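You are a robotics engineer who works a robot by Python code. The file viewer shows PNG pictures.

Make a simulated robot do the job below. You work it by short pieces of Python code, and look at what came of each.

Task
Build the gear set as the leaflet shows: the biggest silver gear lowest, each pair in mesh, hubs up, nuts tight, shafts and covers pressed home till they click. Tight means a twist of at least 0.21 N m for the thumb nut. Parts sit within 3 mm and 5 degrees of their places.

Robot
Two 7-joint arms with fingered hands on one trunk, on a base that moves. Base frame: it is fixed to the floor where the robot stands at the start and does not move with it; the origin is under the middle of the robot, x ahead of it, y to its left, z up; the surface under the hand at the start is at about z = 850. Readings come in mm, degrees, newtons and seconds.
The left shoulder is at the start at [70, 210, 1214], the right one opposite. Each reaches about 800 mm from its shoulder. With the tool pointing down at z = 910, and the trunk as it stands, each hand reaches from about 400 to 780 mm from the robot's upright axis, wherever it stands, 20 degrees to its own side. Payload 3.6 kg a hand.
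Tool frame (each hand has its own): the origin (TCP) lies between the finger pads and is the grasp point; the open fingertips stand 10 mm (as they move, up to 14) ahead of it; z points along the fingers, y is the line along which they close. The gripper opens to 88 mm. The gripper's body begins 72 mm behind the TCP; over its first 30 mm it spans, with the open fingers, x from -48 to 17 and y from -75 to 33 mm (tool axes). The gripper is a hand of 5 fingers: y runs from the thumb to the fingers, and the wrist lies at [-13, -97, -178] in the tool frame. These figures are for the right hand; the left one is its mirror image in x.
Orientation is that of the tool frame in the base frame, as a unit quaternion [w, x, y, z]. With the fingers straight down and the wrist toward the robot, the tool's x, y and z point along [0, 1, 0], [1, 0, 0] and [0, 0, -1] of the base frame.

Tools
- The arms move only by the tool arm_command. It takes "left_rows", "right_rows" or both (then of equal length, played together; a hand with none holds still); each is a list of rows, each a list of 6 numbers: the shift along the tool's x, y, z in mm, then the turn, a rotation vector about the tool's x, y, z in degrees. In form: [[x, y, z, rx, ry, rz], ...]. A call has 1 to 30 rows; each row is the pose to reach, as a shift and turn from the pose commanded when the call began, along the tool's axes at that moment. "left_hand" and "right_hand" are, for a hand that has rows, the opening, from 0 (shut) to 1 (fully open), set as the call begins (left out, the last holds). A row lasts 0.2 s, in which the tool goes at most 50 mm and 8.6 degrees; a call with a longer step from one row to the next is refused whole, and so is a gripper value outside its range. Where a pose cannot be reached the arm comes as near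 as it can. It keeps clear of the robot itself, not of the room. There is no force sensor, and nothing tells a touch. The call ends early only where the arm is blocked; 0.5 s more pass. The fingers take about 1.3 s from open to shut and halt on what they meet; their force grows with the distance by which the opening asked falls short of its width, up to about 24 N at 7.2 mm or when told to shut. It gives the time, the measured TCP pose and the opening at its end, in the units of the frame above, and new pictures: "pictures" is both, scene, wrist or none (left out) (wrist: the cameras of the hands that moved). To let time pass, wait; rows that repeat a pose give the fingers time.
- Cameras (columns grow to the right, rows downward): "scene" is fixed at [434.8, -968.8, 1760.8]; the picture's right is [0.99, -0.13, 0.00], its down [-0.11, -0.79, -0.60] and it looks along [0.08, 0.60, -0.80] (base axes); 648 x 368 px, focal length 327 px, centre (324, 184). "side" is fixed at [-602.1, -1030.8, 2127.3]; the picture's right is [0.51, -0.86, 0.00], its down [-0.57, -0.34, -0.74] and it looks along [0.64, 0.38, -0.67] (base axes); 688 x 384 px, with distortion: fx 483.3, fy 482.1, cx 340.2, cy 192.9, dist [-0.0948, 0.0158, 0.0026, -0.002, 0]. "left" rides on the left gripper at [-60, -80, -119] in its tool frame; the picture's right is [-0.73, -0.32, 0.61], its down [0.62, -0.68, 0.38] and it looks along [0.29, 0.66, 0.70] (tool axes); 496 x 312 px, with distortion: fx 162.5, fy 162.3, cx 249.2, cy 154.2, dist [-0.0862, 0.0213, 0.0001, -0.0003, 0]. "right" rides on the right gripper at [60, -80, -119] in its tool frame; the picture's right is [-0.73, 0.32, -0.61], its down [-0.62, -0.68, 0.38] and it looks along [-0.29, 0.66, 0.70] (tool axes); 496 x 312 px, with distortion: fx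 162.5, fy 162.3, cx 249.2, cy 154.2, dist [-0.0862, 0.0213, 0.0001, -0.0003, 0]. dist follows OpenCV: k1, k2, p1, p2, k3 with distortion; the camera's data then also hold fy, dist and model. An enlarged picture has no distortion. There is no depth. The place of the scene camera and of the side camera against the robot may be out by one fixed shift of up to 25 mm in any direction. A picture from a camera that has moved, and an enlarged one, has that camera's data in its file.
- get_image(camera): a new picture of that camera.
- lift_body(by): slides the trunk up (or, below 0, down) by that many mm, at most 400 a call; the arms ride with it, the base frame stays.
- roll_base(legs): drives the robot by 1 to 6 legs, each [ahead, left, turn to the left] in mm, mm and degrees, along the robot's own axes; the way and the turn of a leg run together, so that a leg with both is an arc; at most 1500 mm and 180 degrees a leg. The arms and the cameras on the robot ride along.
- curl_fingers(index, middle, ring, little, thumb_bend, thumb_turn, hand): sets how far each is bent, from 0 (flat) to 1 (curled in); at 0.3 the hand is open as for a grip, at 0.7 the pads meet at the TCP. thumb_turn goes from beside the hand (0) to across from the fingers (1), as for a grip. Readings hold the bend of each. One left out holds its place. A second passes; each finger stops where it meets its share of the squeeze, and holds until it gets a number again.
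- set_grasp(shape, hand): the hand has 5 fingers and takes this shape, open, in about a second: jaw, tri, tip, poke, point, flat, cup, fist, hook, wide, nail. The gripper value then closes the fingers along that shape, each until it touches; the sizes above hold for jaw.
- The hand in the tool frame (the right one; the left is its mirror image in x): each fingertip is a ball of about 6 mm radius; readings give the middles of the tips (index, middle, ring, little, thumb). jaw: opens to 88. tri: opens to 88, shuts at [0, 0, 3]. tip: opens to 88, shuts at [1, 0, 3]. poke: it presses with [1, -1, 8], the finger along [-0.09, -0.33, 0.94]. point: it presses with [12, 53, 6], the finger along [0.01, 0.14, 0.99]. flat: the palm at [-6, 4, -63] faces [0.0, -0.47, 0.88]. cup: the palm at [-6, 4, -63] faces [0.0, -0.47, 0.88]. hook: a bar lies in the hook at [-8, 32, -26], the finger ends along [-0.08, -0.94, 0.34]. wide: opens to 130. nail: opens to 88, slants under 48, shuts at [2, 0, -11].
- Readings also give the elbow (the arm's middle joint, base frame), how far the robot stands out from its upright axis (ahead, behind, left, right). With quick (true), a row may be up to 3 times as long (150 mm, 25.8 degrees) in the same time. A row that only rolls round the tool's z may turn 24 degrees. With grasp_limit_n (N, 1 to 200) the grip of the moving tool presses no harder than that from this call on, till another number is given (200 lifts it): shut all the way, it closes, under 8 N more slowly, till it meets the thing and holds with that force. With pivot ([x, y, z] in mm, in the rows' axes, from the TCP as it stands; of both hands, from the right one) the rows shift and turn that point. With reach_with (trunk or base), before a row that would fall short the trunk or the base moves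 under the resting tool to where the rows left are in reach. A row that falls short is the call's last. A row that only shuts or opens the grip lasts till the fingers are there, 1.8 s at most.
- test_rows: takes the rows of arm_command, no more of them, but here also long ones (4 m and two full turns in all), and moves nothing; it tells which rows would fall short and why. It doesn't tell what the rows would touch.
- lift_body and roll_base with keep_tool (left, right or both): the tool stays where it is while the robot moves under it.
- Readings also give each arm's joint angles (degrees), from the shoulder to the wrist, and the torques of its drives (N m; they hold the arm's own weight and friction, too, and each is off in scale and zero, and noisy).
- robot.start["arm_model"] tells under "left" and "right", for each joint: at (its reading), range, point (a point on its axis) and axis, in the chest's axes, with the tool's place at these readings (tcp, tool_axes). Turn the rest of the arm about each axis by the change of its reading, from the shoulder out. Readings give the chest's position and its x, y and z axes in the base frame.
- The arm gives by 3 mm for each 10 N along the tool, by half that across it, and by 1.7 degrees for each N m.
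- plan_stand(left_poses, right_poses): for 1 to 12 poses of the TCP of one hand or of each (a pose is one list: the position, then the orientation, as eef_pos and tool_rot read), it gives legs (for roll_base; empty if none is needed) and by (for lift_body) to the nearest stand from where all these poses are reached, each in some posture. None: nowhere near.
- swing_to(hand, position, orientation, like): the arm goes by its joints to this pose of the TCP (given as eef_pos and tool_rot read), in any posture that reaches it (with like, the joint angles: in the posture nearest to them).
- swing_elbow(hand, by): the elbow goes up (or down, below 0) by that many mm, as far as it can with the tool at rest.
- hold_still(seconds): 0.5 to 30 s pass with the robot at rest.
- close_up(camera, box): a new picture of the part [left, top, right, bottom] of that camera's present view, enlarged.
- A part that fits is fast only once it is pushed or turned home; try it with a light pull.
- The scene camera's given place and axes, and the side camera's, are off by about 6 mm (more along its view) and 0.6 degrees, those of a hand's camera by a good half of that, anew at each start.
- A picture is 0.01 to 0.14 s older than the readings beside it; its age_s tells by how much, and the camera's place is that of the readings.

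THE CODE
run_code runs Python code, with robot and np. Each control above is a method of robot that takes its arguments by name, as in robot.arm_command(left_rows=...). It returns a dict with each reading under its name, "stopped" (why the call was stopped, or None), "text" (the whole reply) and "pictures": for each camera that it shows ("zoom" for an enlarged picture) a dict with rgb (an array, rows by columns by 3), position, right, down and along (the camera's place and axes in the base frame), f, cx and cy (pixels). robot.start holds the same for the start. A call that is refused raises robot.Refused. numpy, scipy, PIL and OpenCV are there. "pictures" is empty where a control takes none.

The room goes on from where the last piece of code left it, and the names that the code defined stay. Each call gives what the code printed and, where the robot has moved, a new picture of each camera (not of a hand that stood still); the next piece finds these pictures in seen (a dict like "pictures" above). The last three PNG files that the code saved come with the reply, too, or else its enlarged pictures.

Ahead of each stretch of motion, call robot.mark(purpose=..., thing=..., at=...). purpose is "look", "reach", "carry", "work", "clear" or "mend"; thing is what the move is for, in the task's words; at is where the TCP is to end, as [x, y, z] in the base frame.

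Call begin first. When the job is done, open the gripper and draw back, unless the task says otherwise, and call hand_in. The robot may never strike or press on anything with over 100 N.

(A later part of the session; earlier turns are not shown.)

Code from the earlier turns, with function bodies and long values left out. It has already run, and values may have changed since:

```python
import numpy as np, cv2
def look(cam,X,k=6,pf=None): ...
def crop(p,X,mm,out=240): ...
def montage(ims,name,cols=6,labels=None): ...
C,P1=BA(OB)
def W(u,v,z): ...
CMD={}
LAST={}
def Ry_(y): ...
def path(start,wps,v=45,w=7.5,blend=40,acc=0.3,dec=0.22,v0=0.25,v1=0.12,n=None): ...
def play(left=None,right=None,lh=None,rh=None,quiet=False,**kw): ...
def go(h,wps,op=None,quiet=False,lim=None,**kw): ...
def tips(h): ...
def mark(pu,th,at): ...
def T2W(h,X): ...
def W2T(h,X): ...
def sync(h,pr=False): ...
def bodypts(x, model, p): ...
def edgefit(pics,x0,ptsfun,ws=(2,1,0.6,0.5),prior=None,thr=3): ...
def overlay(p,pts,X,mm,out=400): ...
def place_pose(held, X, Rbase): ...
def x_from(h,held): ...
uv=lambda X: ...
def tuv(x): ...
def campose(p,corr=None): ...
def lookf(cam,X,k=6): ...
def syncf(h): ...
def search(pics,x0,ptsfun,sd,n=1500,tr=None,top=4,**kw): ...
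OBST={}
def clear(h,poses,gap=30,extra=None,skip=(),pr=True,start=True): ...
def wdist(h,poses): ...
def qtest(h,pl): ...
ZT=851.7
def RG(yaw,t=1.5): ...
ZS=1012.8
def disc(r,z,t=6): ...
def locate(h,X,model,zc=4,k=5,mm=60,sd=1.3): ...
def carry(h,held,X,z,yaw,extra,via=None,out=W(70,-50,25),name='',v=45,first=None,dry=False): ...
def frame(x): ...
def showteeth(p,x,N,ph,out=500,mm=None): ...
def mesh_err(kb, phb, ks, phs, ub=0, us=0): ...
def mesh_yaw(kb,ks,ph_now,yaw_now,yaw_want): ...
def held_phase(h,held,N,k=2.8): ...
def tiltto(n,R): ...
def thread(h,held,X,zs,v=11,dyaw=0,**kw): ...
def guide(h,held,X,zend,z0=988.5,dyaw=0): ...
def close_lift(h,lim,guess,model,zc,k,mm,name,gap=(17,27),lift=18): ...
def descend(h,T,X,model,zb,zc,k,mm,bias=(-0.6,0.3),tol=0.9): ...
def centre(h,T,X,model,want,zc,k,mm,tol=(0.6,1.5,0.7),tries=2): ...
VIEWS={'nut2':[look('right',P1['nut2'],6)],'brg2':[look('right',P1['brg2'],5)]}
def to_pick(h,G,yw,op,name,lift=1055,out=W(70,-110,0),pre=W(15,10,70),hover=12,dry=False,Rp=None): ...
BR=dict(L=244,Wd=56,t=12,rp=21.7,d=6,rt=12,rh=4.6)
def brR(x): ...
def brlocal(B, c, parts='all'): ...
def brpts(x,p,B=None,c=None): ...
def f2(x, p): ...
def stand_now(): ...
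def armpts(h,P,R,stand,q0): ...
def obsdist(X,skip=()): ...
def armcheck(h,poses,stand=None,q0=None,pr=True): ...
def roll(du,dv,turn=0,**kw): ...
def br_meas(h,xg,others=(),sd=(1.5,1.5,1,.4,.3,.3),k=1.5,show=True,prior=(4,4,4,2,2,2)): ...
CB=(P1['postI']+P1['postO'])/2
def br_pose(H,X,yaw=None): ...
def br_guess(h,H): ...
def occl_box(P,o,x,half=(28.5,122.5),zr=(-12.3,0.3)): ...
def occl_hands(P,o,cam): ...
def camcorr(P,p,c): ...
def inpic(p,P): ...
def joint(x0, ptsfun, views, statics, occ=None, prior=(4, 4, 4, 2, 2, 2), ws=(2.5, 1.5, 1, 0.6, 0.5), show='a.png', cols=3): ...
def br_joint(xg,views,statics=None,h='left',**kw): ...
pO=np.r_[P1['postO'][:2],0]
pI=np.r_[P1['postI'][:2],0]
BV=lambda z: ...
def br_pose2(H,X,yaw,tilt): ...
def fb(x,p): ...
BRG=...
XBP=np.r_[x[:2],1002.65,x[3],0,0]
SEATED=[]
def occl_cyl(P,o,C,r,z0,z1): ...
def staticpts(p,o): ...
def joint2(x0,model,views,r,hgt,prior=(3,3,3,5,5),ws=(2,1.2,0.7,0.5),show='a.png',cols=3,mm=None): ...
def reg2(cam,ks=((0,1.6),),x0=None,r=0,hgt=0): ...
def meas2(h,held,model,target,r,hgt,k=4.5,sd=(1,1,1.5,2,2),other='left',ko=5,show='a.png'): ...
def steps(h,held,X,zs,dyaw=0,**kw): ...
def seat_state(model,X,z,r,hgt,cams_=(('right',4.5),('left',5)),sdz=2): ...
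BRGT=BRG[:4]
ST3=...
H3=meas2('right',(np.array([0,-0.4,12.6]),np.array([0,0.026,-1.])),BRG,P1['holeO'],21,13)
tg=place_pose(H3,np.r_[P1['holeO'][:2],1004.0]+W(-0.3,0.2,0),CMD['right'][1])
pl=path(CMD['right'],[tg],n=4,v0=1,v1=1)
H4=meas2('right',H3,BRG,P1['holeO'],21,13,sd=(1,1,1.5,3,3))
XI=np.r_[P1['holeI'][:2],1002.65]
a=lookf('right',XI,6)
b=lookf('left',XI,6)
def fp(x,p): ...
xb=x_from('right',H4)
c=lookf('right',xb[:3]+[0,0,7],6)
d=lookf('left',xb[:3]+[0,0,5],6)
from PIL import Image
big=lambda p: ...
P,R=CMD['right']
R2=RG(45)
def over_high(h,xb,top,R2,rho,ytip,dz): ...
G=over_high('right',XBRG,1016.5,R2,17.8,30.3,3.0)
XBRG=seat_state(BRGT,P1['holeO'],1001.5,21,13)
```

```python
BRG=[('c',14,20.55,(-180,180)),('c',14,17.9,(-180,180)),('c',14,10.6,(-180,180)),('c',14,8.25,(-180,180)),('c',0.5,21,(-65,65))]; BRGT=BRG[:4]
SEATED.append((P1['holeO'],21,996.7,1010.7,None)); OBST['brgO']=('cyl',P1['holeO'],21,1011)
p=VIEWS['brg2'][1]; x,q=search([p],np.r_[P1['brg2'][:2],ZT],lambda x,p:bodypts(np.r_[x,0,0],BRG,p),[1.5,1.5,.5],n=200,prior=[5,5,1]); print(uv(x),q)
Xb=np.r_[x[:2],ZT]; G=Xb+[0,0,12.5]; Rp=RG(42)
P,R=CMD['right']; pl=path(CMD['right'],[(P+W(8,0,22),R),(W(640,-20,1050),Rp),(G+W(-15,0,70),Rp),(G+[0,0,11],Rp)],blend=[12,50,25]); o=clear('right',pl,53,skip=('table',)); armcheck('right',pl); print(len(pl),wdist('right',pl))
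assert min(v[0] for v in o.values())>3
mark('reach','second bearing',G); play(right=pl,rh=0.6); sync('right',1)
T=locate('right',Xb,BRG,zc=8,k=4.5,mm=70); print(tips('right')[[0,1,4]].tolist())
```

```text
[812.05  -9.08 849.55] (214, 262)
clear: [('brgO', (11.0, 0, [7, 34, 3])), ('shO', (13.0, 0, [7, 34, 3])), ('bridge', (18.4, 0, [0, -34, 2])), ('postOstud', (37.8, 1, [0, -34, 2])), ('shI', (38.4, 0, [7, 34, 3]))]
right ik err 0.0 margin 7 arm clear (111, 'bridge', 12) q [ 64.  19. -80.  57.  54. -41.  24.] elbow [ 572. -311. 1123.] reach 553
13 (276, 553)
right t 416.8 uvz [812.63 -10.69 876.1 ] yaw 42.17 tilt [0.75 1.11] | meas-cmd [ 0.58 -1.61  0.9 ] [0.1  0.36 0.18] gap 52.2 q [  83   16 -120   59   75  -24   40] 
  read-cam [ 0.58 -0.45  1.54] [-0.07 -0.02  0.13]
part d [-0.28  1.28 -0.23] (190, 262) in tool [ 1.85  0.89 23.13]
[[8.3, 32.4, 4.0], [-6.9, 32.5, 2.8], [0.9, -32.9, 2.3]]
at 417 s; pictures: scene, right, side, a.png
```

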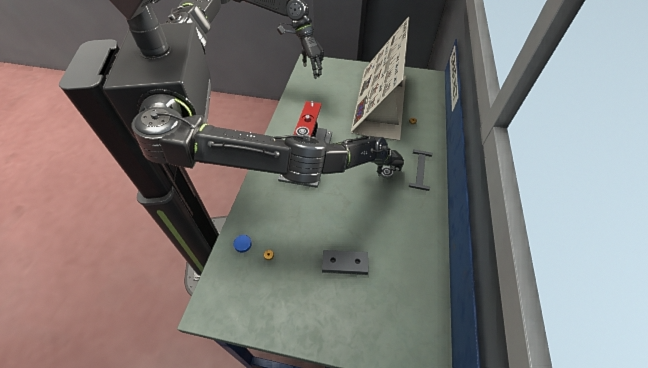

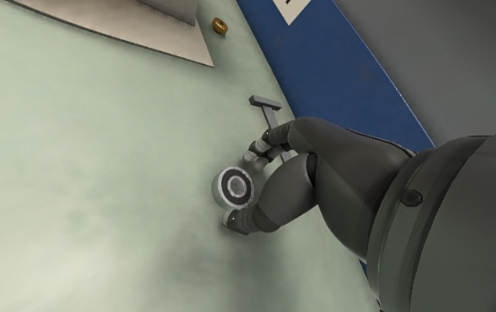

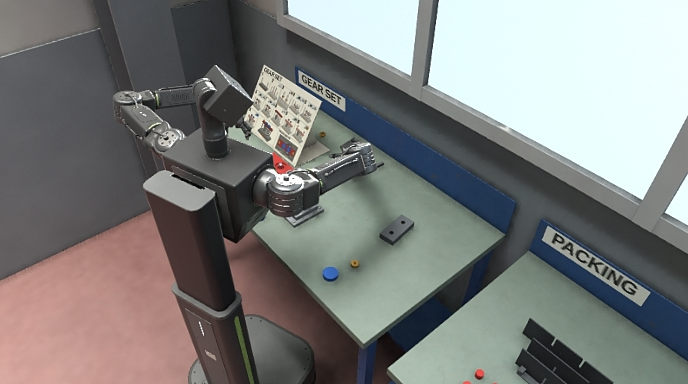

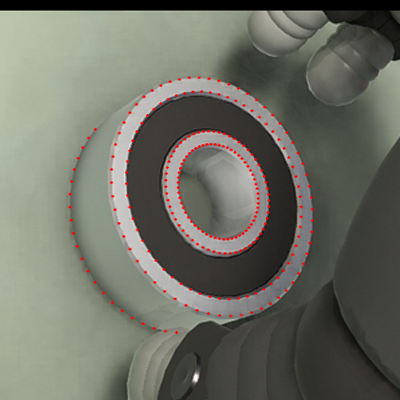

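```python
VIEWS['nut2'].append(look('right',P1['nut2'],6))
def fp2(x,p): return bodypts(np.r_[x[:2],1002.65,0,0],[('c',0,21.23,(-180,180)),('c',-x[2],21.23,(115,245))],p)
for p in(a,b): x,q=search([p],np.r_[XI[:2],5.7],fp2,[.3,.3,.6],n=60,prior=[3,3,3]); print('pocket depth',x[2],q)
T=centre('right',T,Xb,BRG,(0.4,-0.3,12.4),8,4.5,70,tol=(0.9,1.6,0.9),tries=2)
assert abs(T[0]-0.3)<1.2 and abs(T[2]-12.4)<1.1
HELD=close_lift('right',10,[0,-1,12.5],BRG,8,4.5,70,'second bearing',gap=(30,44))
```

```text
pocket depth 5.885424006029736 (79, 82)
pocket depth 5.853043494994923 (66, 82)
part d [1.39 0.72 0.17] (169, 262) in tool [ 0.41 -0.43 12.14]
closed 34.4 [[7.2, 22.4, 2.1], [-6.9, 22.7, 3.5], [-0.5, -25.1, 3.5]]
right t 422.1 uvz [810.76  -9.02 881.3 ] yaw 42.17 tilt [0.89 1.19] | meas-cmd [-3.11 -0.4  -0.71] [ 0.06 -0.15  0.08] gap 34.4 q [  84   17 -120   60   74  -26   41] 
  read-cam [-0.21 -2.16 -1.28] [ 0.01 -0.12  0.17]
held [-0.04 -0.75 11.84] [-1.91  1.37] (144, 262) at [810.6   -7.16 870.73] tilt [ 1.51 -1.65]
[[7.2, 22.4, 2.1], [-6.9, 22.7, 3.5], [-1.2, -24.8, 3.5]] tip radii [24.15 24.15 24.27]
at 422 s; pictures: scene, right, side, a.png
```

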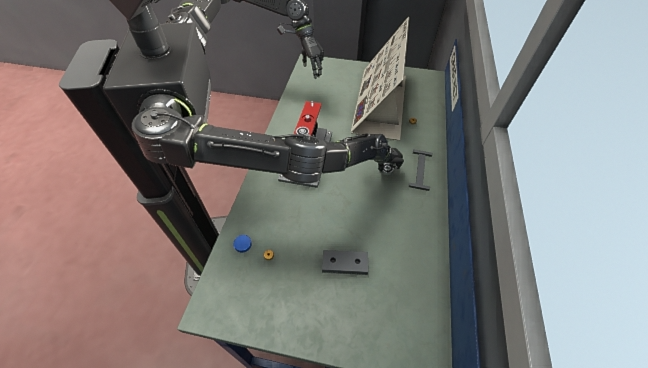

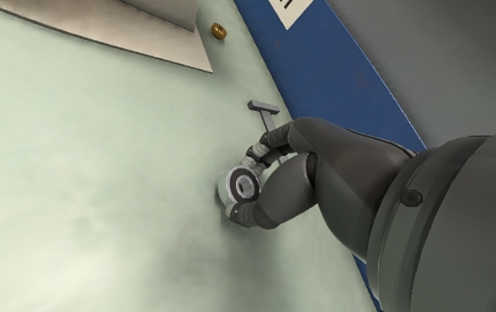

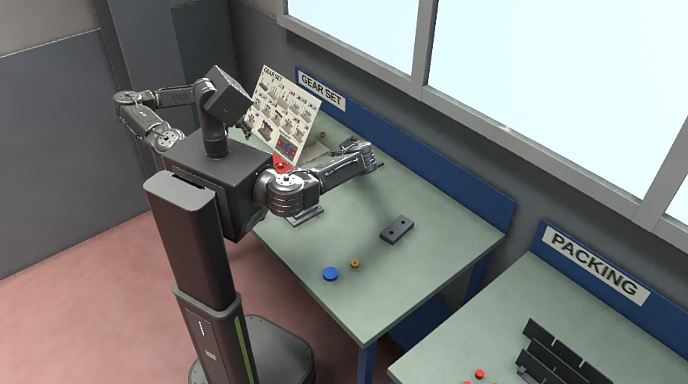

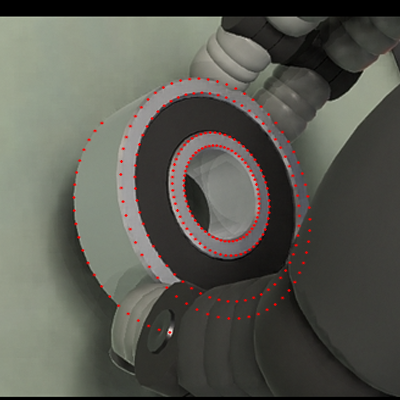

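```python
x=br_joint(XBP,[('left',np.r_[CB[:2],1000]+W(0,55,0),4.5,'bs'),('left',pI+[0,0,960],4,'bs'),('scene',np.r_[CB[:2],1000],6,'bs')],statics=ST3,h=None,ws=(1.5,1,0.6,0.5),prior=(2,2,.3,1,.05,.05),show=None)
for s,k in((-1,'holeO'),(1,'holeI')): print(k,'pocket-shaft',uv(x[:3]+brR(x)@[0,s*35,0]-P1[k])[:2])
XBP=np.r_[x[:2],1002.65,x[3],0,0]
carry('right',HELD,P1['holeI'],ZS+4.5,45,disc(21,6),out=W(85,-15,24),name='second bearing into the input pocket',v=38,first=W(-40,8,80))
HELD=meas2('right',HELD,BRG,P1['holeI'],21,14)
```

```text
left [-0.1  -0.48 -3.68 -0.36 -0.   -0.03]
   scene [ 0.23 -0.06 -7.67 -0.09  0.   -0.01]
bridge [ 518.38   15.6  1002.5 ] [-0.48 -0.01  0.09] (1027, 1551)
   postI hole off [0.79 0.22] underside z 990.5
   postO hole off [-0.79  0.19] underside z 990.5
holeO pocket-shaft [-0.23  0.21]
holeI pocket-shaft [0.28 0.24]
clear: [('shI', (4.6, 14, 'held')), ('bridge', (13.7, 14, 'held')), ('brgO', (30.8, 14, 'held')), ('g4b', (38.5, 14, 'held')), ('postIstud', (39.0, 14, [7, 28, -6]))]
15 (349, 545)
right t 425.4 uvz [ 518.24   50.82 1029.  ] yaw 44.93 tilt [ 2.29 -0.28] | meas-cmd [-0.18 -0.19 -0.15] [ 0.11  0.03 -0.09] gap 33.8 q [ 106   10 -112  120   53  -67   98] 
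  read-cam [-0.98 -1.01 -0.16] [-0.03 -0.06  0.14]
[[7.2, 22.4, 2.1], [-6.4, 23.2, 3.2], [-1.2, -24.8, 3.5]] [12.18, 1.07, 5.7, -1.45, -0.63, -0.24, 0.04]
  reg2 right [ 0.86 -0.56  1.03 -0.54 -0.29 -0.1 ] (417, 503)
one cam: off [ 1.34 -0.06] z 1016.6 tilt [0.2  0.62] (171, 262)
  reg2 left [ 0.44  0.43 -3.52 -0.17 -0.18 -0.03] (280, 344)
  cams {'left': [-0.57, 0.68, -3.52, -0.17, 0.04, -0.03], 'right': [0.98, -0.39, 0.68, -0.49, -0.28, -0.09]}
joint: off [ 1.18 -0.13] z 1017.0 tilt [0.   0.14] (891, 1173)
held [-0.1  -0.77 11.73] [-1.69  0.92]
at 425 s; pictures: scene, right, side, a.png
```

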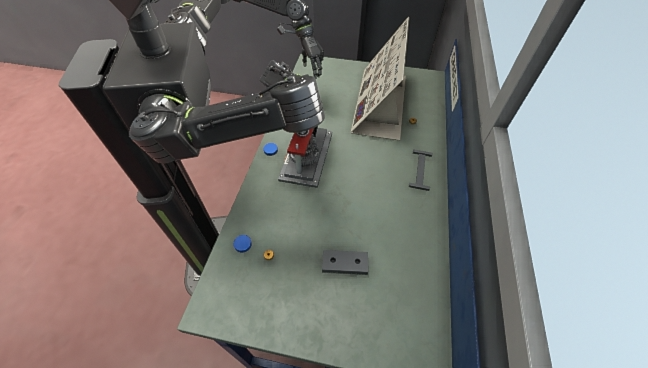

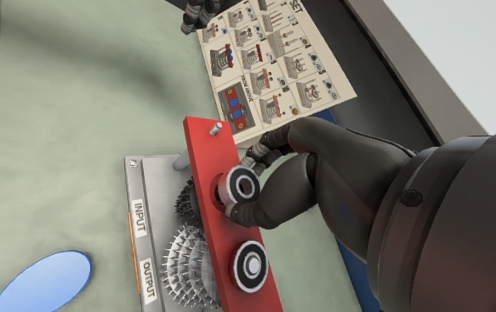

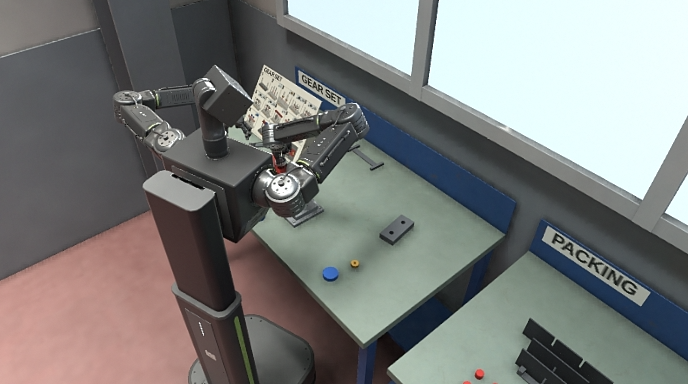

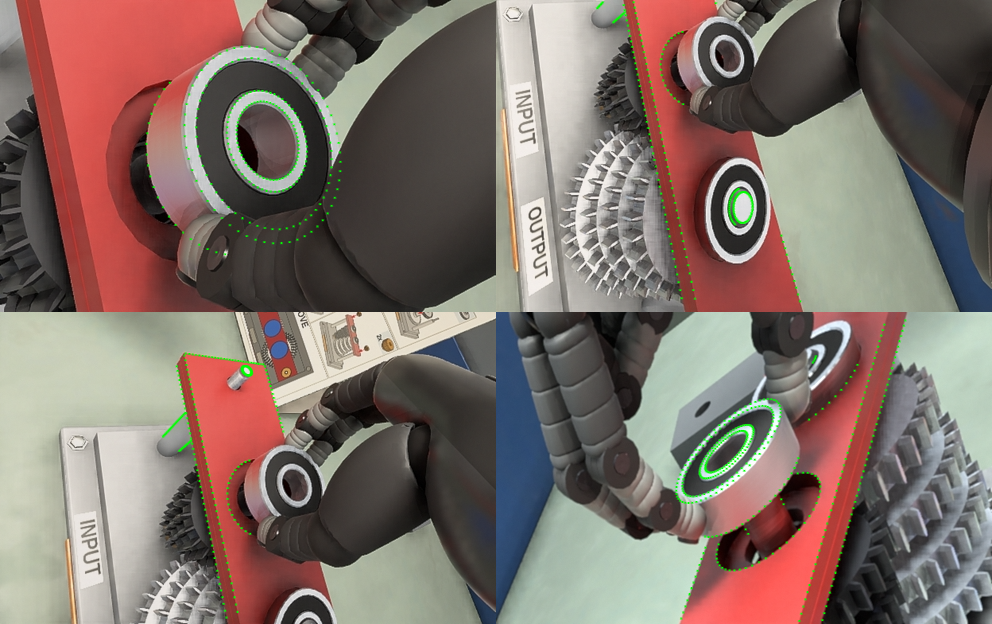

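```python
TG=P1['holeI']+W(0.3,0.25,0)
steps('right',HELD,TG,[1016,1014.5,1012.8,1011,1009,1007,1005.7])
H2=meas2('right',HELD,BRG,P1['holeI'],21,14)
```

```text
right t 427.8 uvz [ 518.89   51.36 1018.1 ] yaw 44.93 tilt [ 2.29 -0.28] | meas-cmd [0.1  0.02 0.67] [ 0.26 -0.44  0.29] gap 33.9 q [ 105    9 -112  120   51  -68   98] 
  read-cam [ 0.43 -0.74  1.17] [ 0.16 -0.11  0.14]
[[7.2, 22.4, 2.1], [-6.4, 23.2, 3.2], [-0.9, -26.2, 3.2]] [12.48, 2.3, 5.95, -1.77, -0.66, -0.13, 0.02]
  reg2 right [ 1.35 -0.84 -0.5  -0.29 -0.26  0.05] (339, 400)
one cam: off [0.15 0.46] z 1005.8 tilt [-0.35  0.8 ] (173, 262)
  reg2 left [ 0.1  -0.01 -3.31 -0.24 -0.07 -0.03] (255, 318)
  cams {'left': [0.13, -0.03, -3.25, -0.23, -0.06, -0.03], 'right': [1.39, -0.83, -0.65, -0.28, -0.25, 0.03]}
joint: off [-0.09  0.47] z 1006.2 tilt [-0.34  0.39] (903, 1147)
held [-0.23 -0.93 11.8 ] [-1.29  0.93]
at 428 s; pictures: scene, right, side, a.png
```

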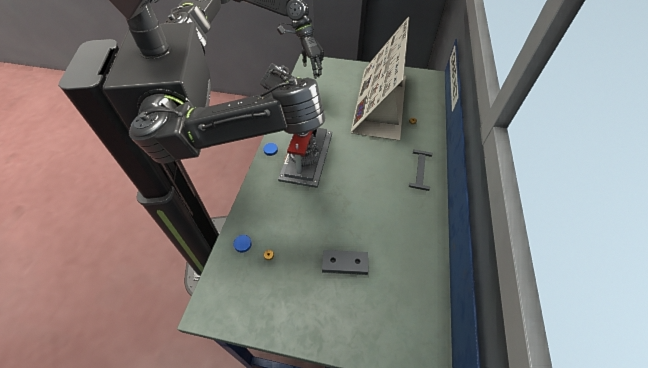

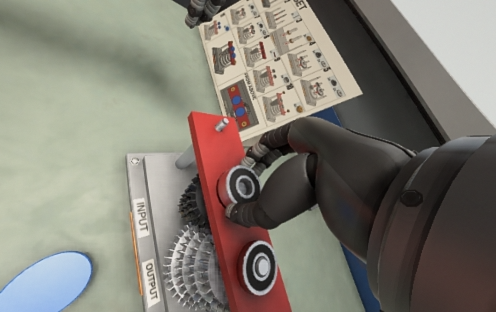

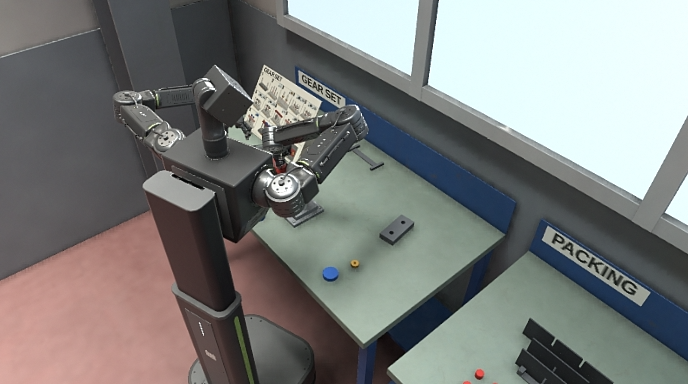

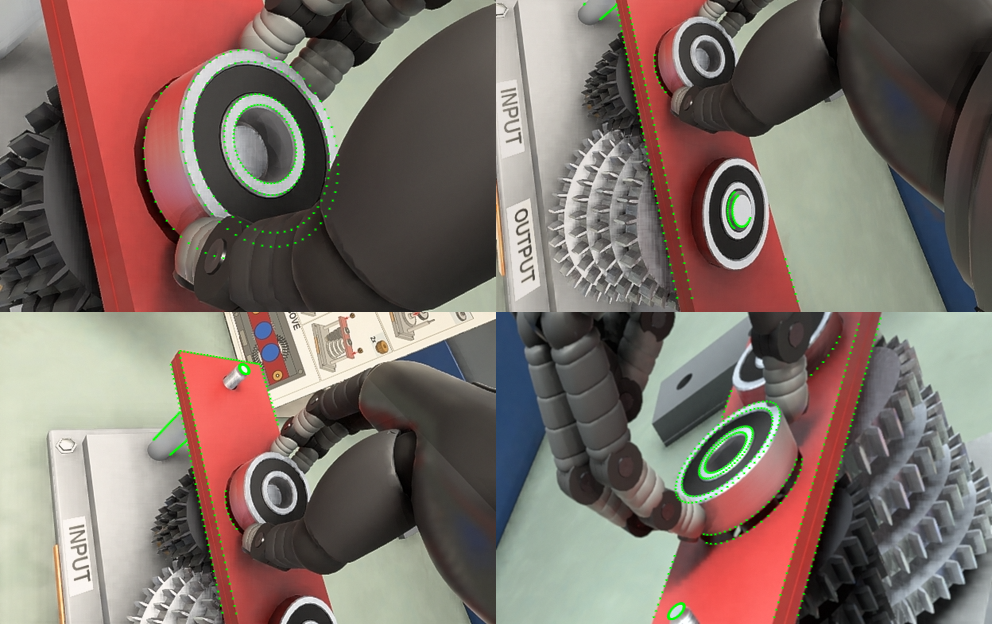

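```python
TG=P1['holeI']+W(0.6,0.45,0)
steps('right',H2,TG,[1005.2,1004,1003,1002,1001.2])
H3=meas2('right',H2,BRG,P1['holeI'],21,14)
```

```text
right t 429.3 uvz [ 518.83   49.75 1011.1 ] yaw 44.83 tilt [ 2.22 -0.04] | meas-cmd [-0.34 -1.94 -1.9 ] [ 0.22 -0.66  0.15] gap 33.9 q [ 104   10 -113  120   50  -67   99] 
  read-cam [-0.6  -1.35 -0.39] [-0.11 -0.05  0.07]
[[7.2, 22.4, 2.1], [-6.4, 23.2, 3.2], [-0.8, -25.8, 2.8]] [12.19, 1.15, 5.46, -1.47, -0.45, -0.36, 0.0]
  reg2 right [ 1.38 -0.68 -1.54 -0.38 -0.47 -0.02] (337, 377)
one cam: off [-0.19 -0.77] z 1000.5 tilt [ 0.11 -0.14] (147, 262)
  reg2 left [-0.09  1.12 -2.92 -0.01 -0.03 -0.03] (235, 301)
  cams {'left': [0.04, 1.08, -3.04, -0.01, -0.03, -0.05], 'right': [1.32, -0.65, -1.48, -0.37, -0.46, 0.0]}
joint: off [ 0.26 -0.62] z 1000.0 tilt [-0.13 -0.39] (798, 1050)
held [-0.36 -0.38 12.59] [-1.46  0.63]
at 429 s; pictures: scene, right, side, a.png
```

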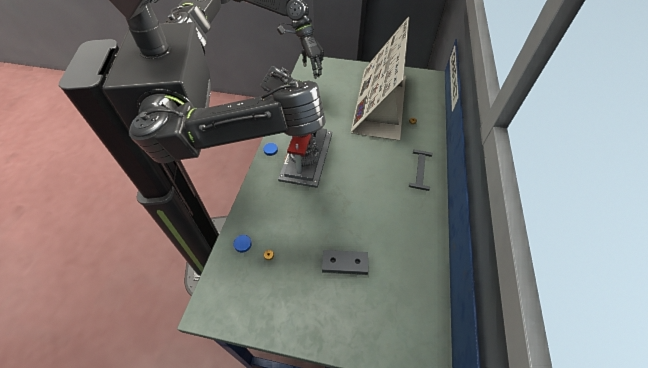

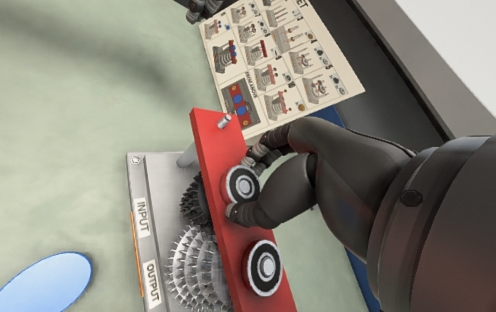

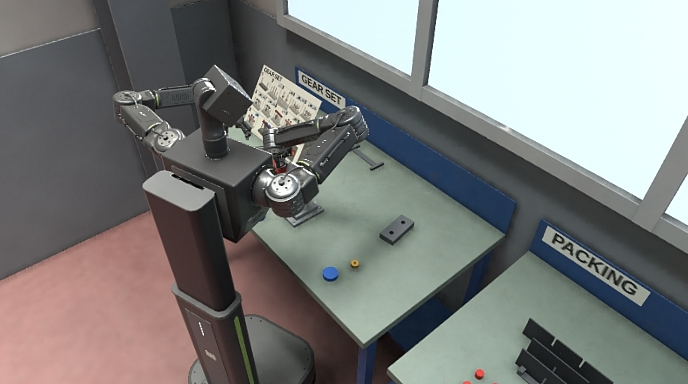

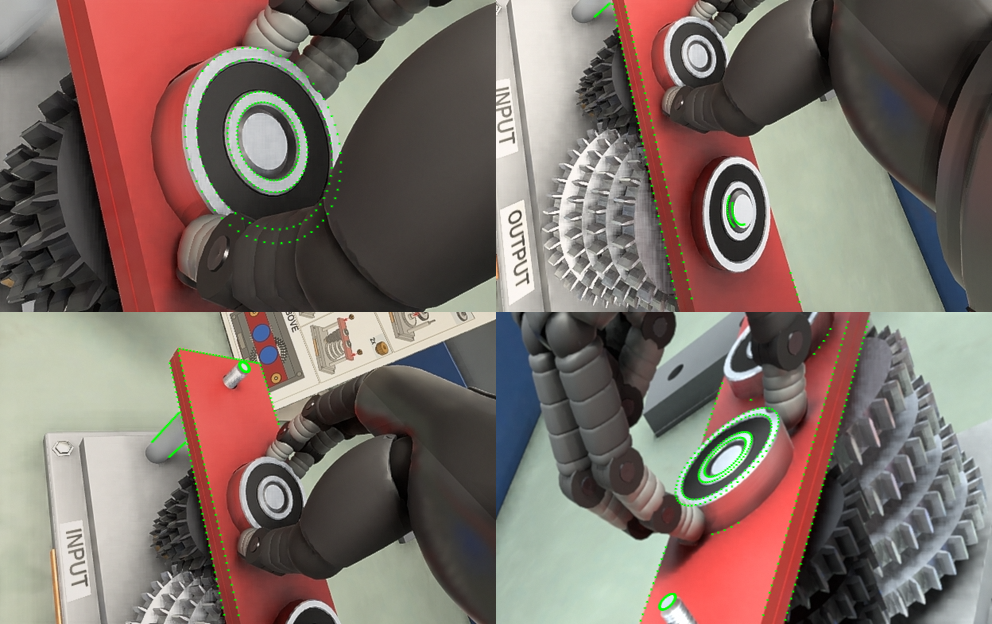

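```python
mark('clear','second bearing',CMD['right'][0]); P,R=CMD['right']
play(right=[(P+[0,0,0.5],R)],rh=0.55); sync('right')
x=seat_state(BRGT,P1['holeI'],996.7,21,14)
```

```text
right t 431.0 uvz [ 518.7    49.81 1011.2 ] yaw 44.83 tilt [ 2.22 -0.04] | meas-cmd [ 0.39 -0.5  -1.86] [ 0.16 -0.61  0.13] gap 48.9 q [ 104   10 -113  120   50  -67   99] 
  reg2 right [ 1.48 -0.49 -1.66 -0.34 -0.48 -0.01] (327, 374)
  reg2 left [-0.14  0.99 -2.74  0.02 -0.05 -0.01] (254, 305)
  cams {'left': [0.1, -0.49, -3.72, -0.36, -0.06, -0.05], 'right': [0.88, -1.25, -0.75, -0.47, -0.38, -0.02]}
seat: off [0.11 0.03] z-seat 0.01 tilt [ 0.3 -0.1] (1095, 1346)
at 431 s; pictures: scene, right, side, a.png
```

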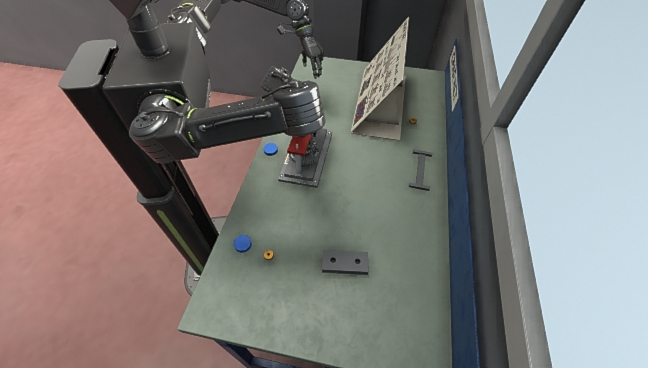

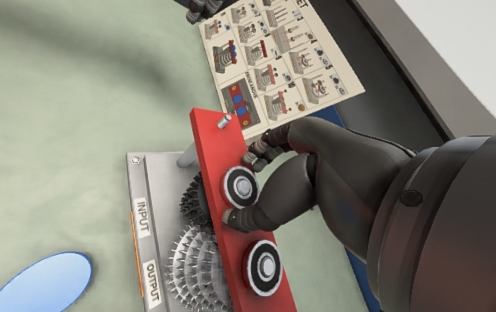

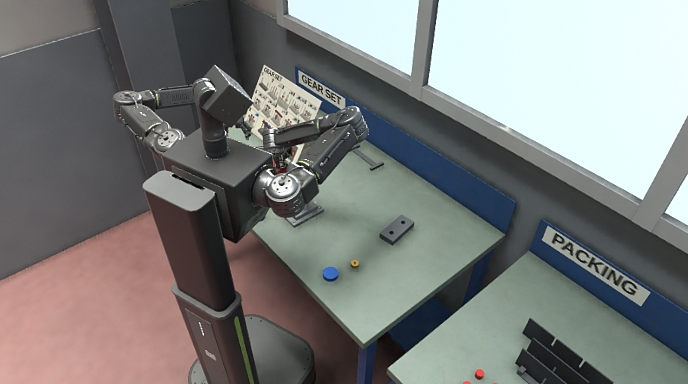

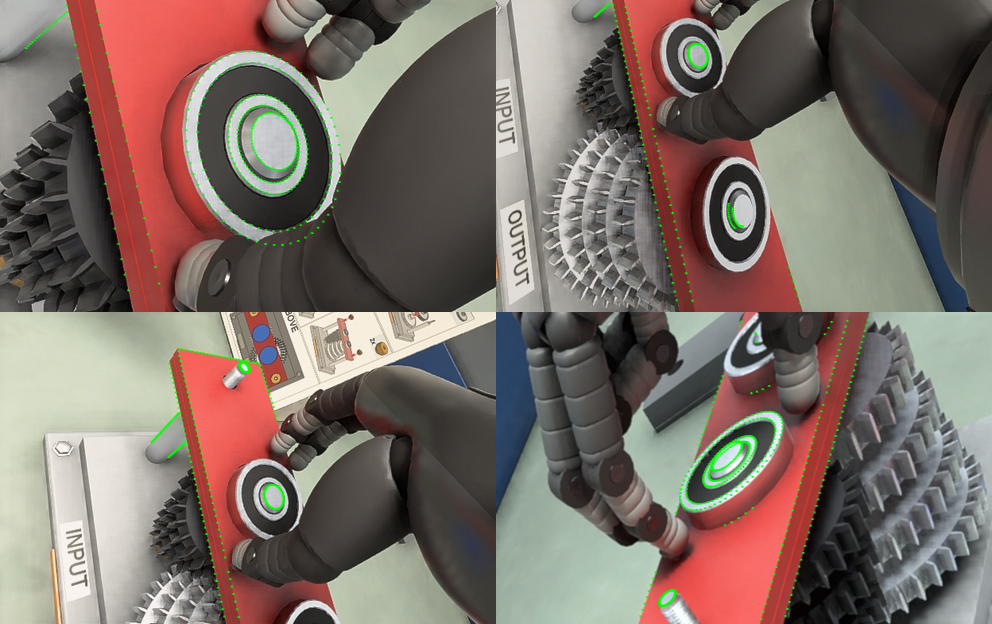

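```python
SEATED.append((P1['holeI'],21,996.7,1010.7,None)); OBST['brgI']=('cyl',P1['holeI'],21,1011)
ims=[crop(p,P1['nut2']-[0,0,7],50,400)['rgb'] for p in VIEWS['nut2']]+[crop(look(c,P1['nut1'],6),P1['nut1']-[0,0,7],50,400)['rgb'] for c in('scene','side')]
montage(ims,'a.png',3)
print(uv(P1['nut1']),uv(P1['nut2']))
st=stand_now(); q0=np.array(LAST['right_joint angles'],float)
for k in('postO','postI'):
    out=[]; 
    for ys in(range(45,200,10),range(35,-70,-10)):
        q=q0.copy()
        for yw in ys:
            q,err,mg,s,e,w=armpts('right',np.r_[P1[k][:2],1018],RG(yw),st,q); out.append((yw,round(err,1),int(mg),int(np.linalg.norm(w-s))))
    print(k,sorted(out))
```

```text
[ 502.12 -392.42  868.  ] [891.05 276.29 868.01]
postO [(-65, np.float64(0.0), 2, 375), (-55, np.float64(0.0), 3, 359), (-45, np.float64(0.0), 3, 342), (-35, np.float64(0.0), 4, 325), (-25, np.float64(0.0), 6, 307), (-15, np.float64(0.0), 9, 290), (-5, np.float64(0.0), 7, 274), (5, np.float64(0.0), 4, 260), (15, np.float64(0.0), 1, 248), (25, np.float64(0.1), 0, 240), (35, np.float64(7.2), 0, 240), (45, np.float64(7.1), 0, 240), (55, np.float64(0.0), 0, 240), (65, np.float64(0.0), 1, 248), (75, np.float64(0.0), 4, 260), (85, np.float64(0.0), 7, 274), (95, np.float64(0.0), 10, 290), (105, np.float64(0.0), 14, 307), (115, np.float64(0.0), 18, 325), (125, np.float64(0.0), 22, 342), (135, np.float64(0.0), 20, 359), (145, np.float64(0.0), 17, 375), (155, np.float64(0.0), 14, 390), (165, np.float64(0.0), 11, 402), (175, np.float64(0.0), 8, 413), (185, np.float64(0.0), 6, 423), (195, np.float64(0.0), 4, 429)]
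postI [(-65, np.float64(130.8), 0, 555), (-55, np.float64(108.6), 0, 544), (-45, np.float64(85.5), 0, 531), (-35, np.float64(61.5), 0, 517), (-25, np.float64(36.4), 0, 502), (-15, np.float64(9.9), 0, 486), (-5, np.float64(0.0), 1, 468), (5, np.float64(0.0), 4, 452), (15, np.float64(0.0), 8, 437), (25, np.float64(0.0), 12, 425), (35, np.float64(0.0), 14, 416), (45, np.float64(0.0), 17, 409), (55, np.float64(0.0), 21, 407), (65, np.float64(0.0), 25, 408), (75, np.float64(0.0), 29, 414), (85, np.float64(0.0), 32, 422), (95, np.float64(0.0), 33, 434), (105, np.float64(0.0), 32, 448), (115, np.float64(0.0), 28, 464), (125, np.float64(0.0), 23, 481), (135, np.float64(0.0), 19, 499), (145, np.float64(0.0), 15, 516), (155, np.float64(0.0), 10, 533), (165, np.float64(0.0), 4, 549), (175, np.float64(2.8), 0, 564), (185, np.float64(33.9), 0, 577), (195, np.float64(84.4), 0, 589)]
at 431 s; pictures: a.png
```

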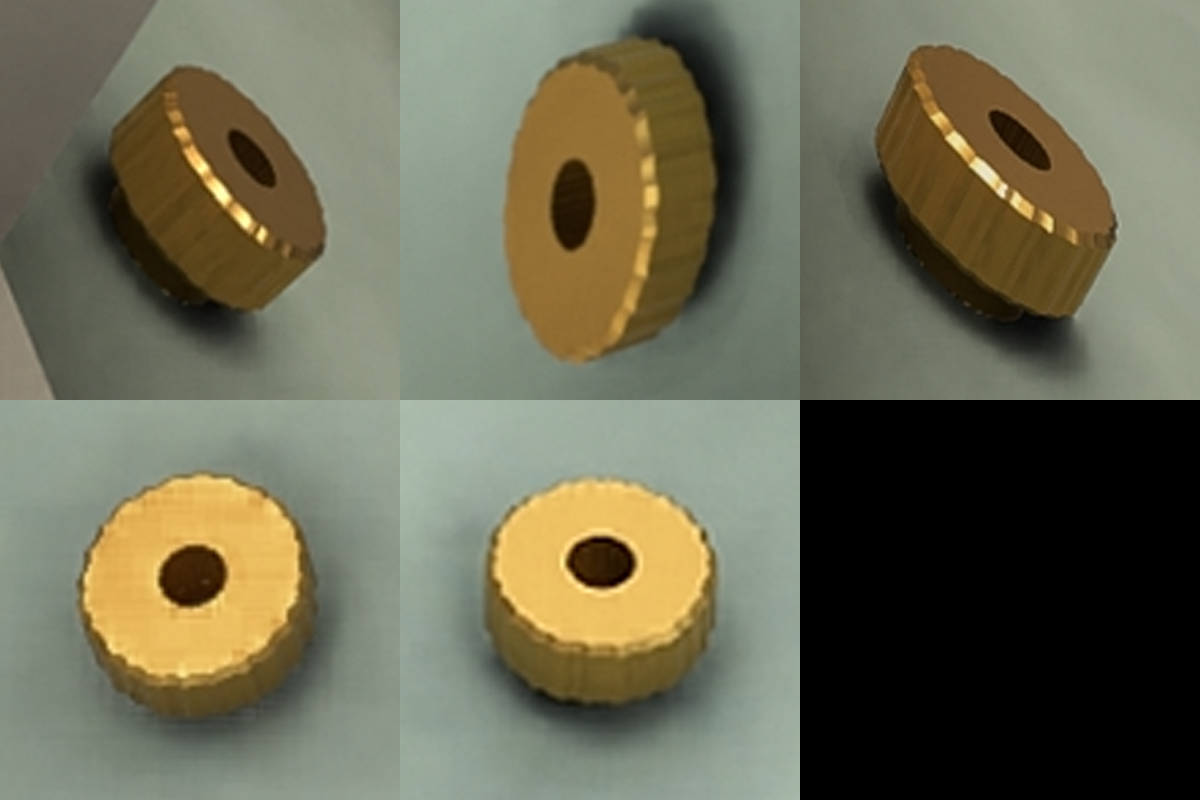

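```python
NUT=[('c',16,4.15,(-180,180)),('c',16,13.8,(-180,180)),('c',5.3,14.6,(-70,70))]
P,R=CMD['right']; Rp=RG(115); Xb=np.r_[P1['nut1'][:2],ZT]; G=Xb+[0,0,13.5]
w=[(np.r_[P[:2],1045],R),(W(590,-60,1052),RG(62)),(W(560,-300,990),RG(103)),(G+W(5,5,65),Rp),(G+[0,0,13],Rp)]
pl=path(CMD['right'],w,blend=[14,60,70,25]); o=clear('right',pl,45,skip=('table',)); armcheck('right',pl); print(len(pl),wdist('right',pl))
assert min(v[0] for v in o.values())>-0.5
mark('reach','first thumb nut',G); play(right=pl,rh=0.47); sync('right',1)
p=look('right',Xb+[0,0,10],6)
def fn(x,p): return bodypts(np.r_[x[:3],0,0],[('c',16,x[3],(-180,180)),('c',16,x[4],(-180,180)),('c',x[6],x[5],(-70,70)),('s',7,14,x[5])],p)
x,q=search([p],np.r_[Xb,4.15,13.8,14.6,5.3],fn,[1.3,1.3,.7,.1,.2,.2,.3],n=400,prior=[5,5,1,1,1,1,1]); print(uv(x[:3]-Xb),x[3:],q,W2T('right',x[:3]))
montage([overlay(p,fn(x,p)[0],x[:3]+[0,0,10],50,500),crop(p,x[:3]+[0,0,10],50,500)['rgb']],'a.png')
```

```text
clear: [('brgI', (1.3, 0, [0, -30, 2])), ('bridge', (2.5, 0, [0, -30, 2])), ('shI', (12.2, 0, [0, -30, 2])), ('brgO', (25.4, 2, [0, -30, 2])), ('shO', (25.6, 2, [0, -30, 2]))]
right ik err 0.0 margin 11 arm clear (144, 'brgO', 0) q [  43.   96.  -88.  118.  123.  -46. -103.] elbow [ 394. -623. 1250.] reach 359
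17 (290, 358)
right t 435.6 uvz [ 502.65 -390.68  878.4 ] yaw 115.22 tilt [-0.72  1.44] | meas-cmd [0.53 1.73 0.2 ] [0.08 0.08 0.22] gap 41.1 q [  86   97 -127  118  117  -50  -99] 
  read-cam [-0.07  0.11  1.  ] [-0.02 -0.09  0.13]
[-0.12 -0.51 -0.09] [ 4.31 13.39 13.95  5.51] (115, 152) [ 1.5  -2.36 25.73]
at 436 s; pictures: scene, right, side, a.png
```

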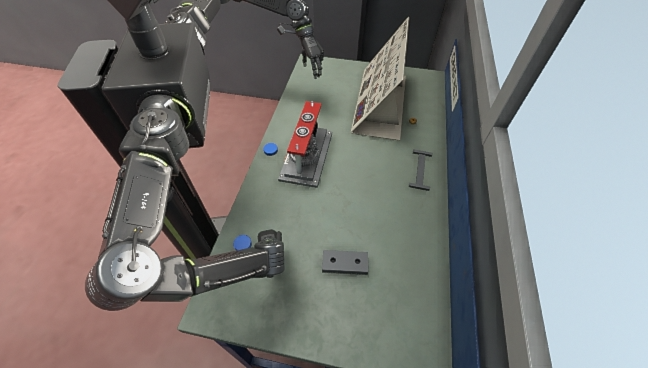

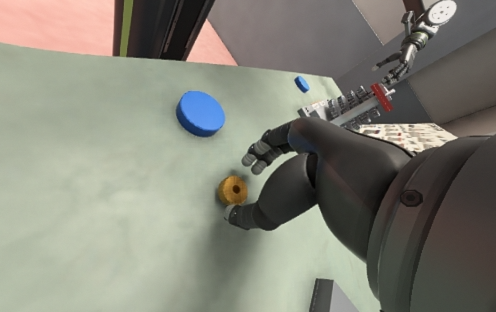

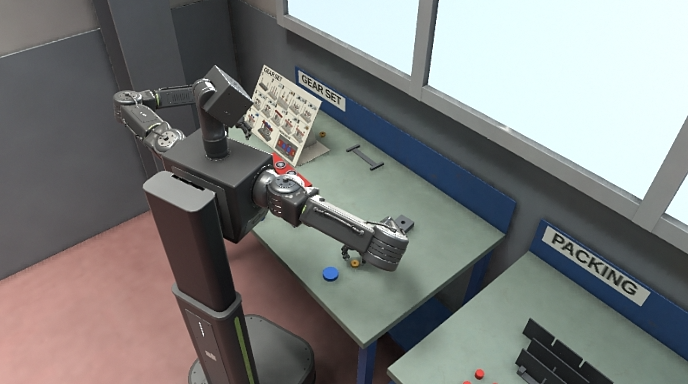

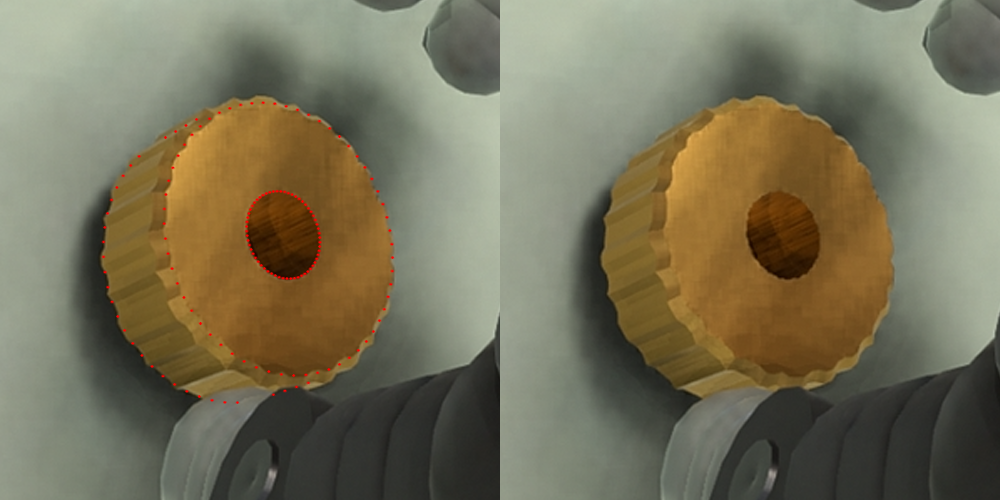

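```python
NUT=[('c',16,4.3,(-180,180)),('c',16,13.3,(-80,80)),('c',15.6,13.7,(100,260)),('c',5.5,14,(-70,70)),('s',7,14,14)]
Xn=x[:3].copy(); R2=Ry_(115); go('right',[(Xn-R2@np.array([0.1,-0.6,13.4]),R2)],v=7,w=1,quiet=True); sync('right')
T=locate('right',Xn,NUT,zc=10,k=6,mm=50)
T=centre('right',T,Xn,NUT,(0.1,-0.6,13.4),10,6,50,tol=(0.9,1.6,1.0),tries=1)
HELD=close_lift('right',10,[0,-0.7,13.5],NUT,10,6,50,'first thumb nut',gap=(16,27))
```

```text
part d [-1.35 -1.06  1.42] (124, 146) in tool [ 0.94 -0.06 13.62]
closed 22.7 [[7.0, 16.7, 2.7], [-6.7, 16.5, 2.8], [0.4, -19.0, 2.7]]
right t 440.0 uvz [ 502.13 -393.41  884.3 ] yaw 115.22 tilt [-0.21 -0.09] | meas-cmd [ 0.59  0.14 -0.34] [-0.16 -0.04  0.14] gap 20.5 q [  86   98 -125  120  114  -51  -96] 
  read-cam [ 0.24 -0.22  1.47] [-0.03  0.01  0.13]
held [ 2.11 -0.29 14.22] [-2.7   0.63] (110, 146) at [ 500.04 -394.36  868.61] tilt [2.39 1.77]
[[7.7, 17.0, 2.9], [-7.0, 15.7, 4.1], [-0.4, -18.0, 3.1]] tip radii [18.22 18.04 17.94]
at 440 s; pictures: scene, right, side, a.png
```

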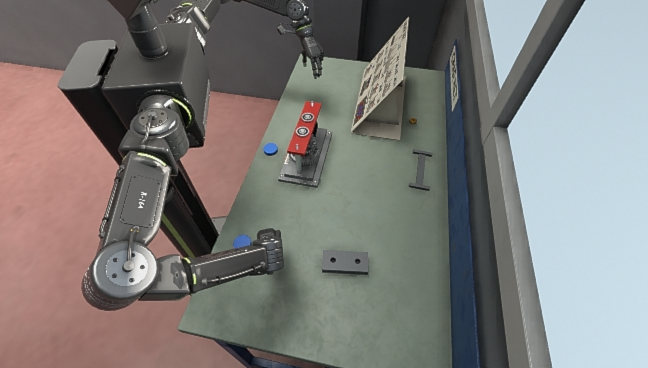

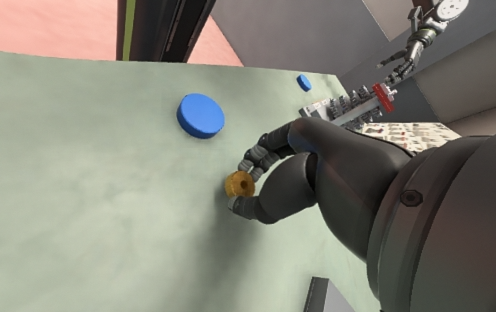

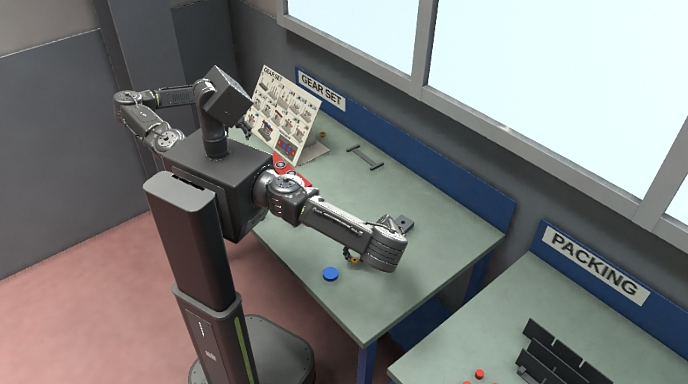

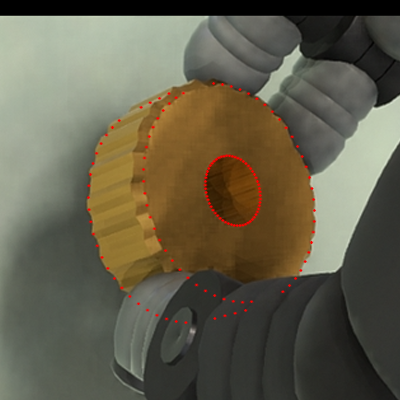

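```python
XO=np.r_[P1['postO'][:2],1018.8]
pl=carry('right',HELD,XO,1023.5,160,disc(14.3,8.3),via=[(W(520,-250,1030),Ry_(140))],out=W(0,-45,22),name='first thumb nut onto its stud',v=34,first=W(3,25,75),dry=True)
armcheck('right',pl); qtest('right',pl)
```

```text
clear: [('postOstud', (4.4, 16, 'held')), ('bridge', (20.3, 16, 'held')), ('postO', (32.1, 16, 'held')), ('brgO', (37.3, 16, 'held')), ('shO', (46.1, 16, [-8, 17, 3]))]
17 (304, 388)
right ik err 0.0 margin 9 arm clear (165, 'table', 0) q [  95.   38. -102.  111.  128.  -67.  -80.] elbow [ 592. -406. 1263.] reach 388
test: every row is in reach (304, 388)
at 440 s; pictures: scene, side
```

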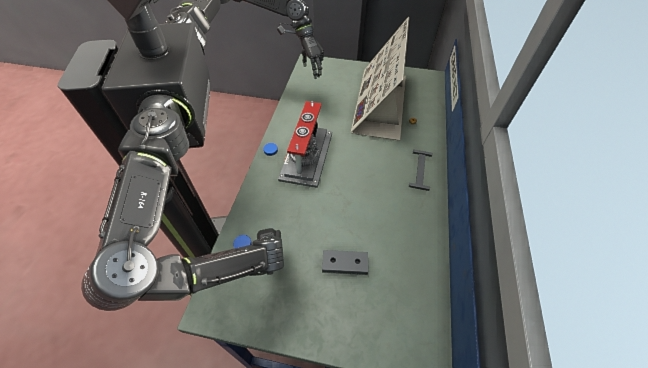

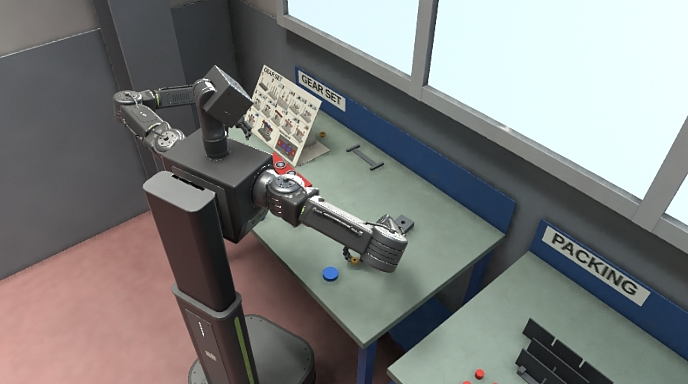

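```python
ST4=[ST3[0],ST3[1]]+[(np.r_[P1[k][:2],891.6],[('c',121.2,6.05,(-180,180))],0) for k in('holeI','holeO')]
def brpts2(x,p):
    P,T=brpts(x,p); Pl,_=brlocal(BR,(campose(p)[0]-x[:3])@brR(x)); m=np.hypot(Pl[:,0],np.abs(Pl[:,1])-35)>23; return P[m],T[m]
x,q=joint(XBP,brpts2,[('left',np.r_[CB[:2],1000]+W(0,55,0),4.5,'bs'),('left',pI+[0,0,960],4,'bs'),('left',pO+W(0,30,1005),6,'bs'),('scene',np.r_[CB[:2],990]+W(0,-20,0),6,'bs')],ST4,occ=occl_box,ws=(1.5,1,0.6,0.5),prior=(2,2,.3,1,.05,.05),show=None)
print(uv(x[:3]),x[3:],q); XBP=np.r_[x[:2],1002.65,x[3],0,0]
mark('carry','first thumb nut onto its stud',pl[-1][0]); play(right=pl); sync('right',1); print(tips('right')[[0,1,4]].tolist(),LAST["right joints allow a turn about the tool's z of"])
HELD=meas2('right',HELD,NUT,XO,14.3,16,k=6,ko=6)
```

```text
not seen left [ 518.26  -59.59 1005.  ]
   left [-0.97 -0.02 -3.7  -0.4   0.1  -0.04]
   scene [ 2.44 -6.34 -8.98 -0.4  -0.08 -0.14]
[ 518.35   15.71 1002.52] [-0.43 -0.    0.15] (974, 1215)
right t 444.5 uvz [ 518.36  -89.8  1040.1 ] yaw 159.97 tilt [0.42 2.83] | meas-cmd [-0.27 -1.62  2.29] [ 0.08 -0.08 -0.05] gap 20.5 q [  94   39 -100  112  126  -68  -78] 
  read-cam [ 1.18 -0.72  0.15] [ 0.04 -0.09  0.12]
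[[7.7, 17.0, 2.9], [-6.2, 15.8, 2.5], [-0.4, -18.0, 3.1]] [90.0, -110.0]
  reg2 right [ 1.61  1.73 -0.56  0.01 -0.43 -0.07] (281, 340)
one cam: off [ 0.49 -0.46] z 1026.0 tilt [ 0.03 -0.24] (111, 146)
  reg2 left [-0.84 -0.6  -2.02 -0.3  -0.03  0.05] (414, 527)
not seen left [ 518.75  -90.05 1031.32]
  cams {'left': [-0.84, -0.6, -2.02, -0.3, -0.03, 0.05], 'right': [1.63, 1.66, -0.54, 0.0, -0.44, -0.07]}
joint: off [ 0.72 -0.78] z 1026.4 tilt [-0.34 -0.09] (376, 500)
held [ 2.41 -0.87 13.6 ] [-2.26  0.61]
at 445 s; pictures: scene, right, side, a.png
```

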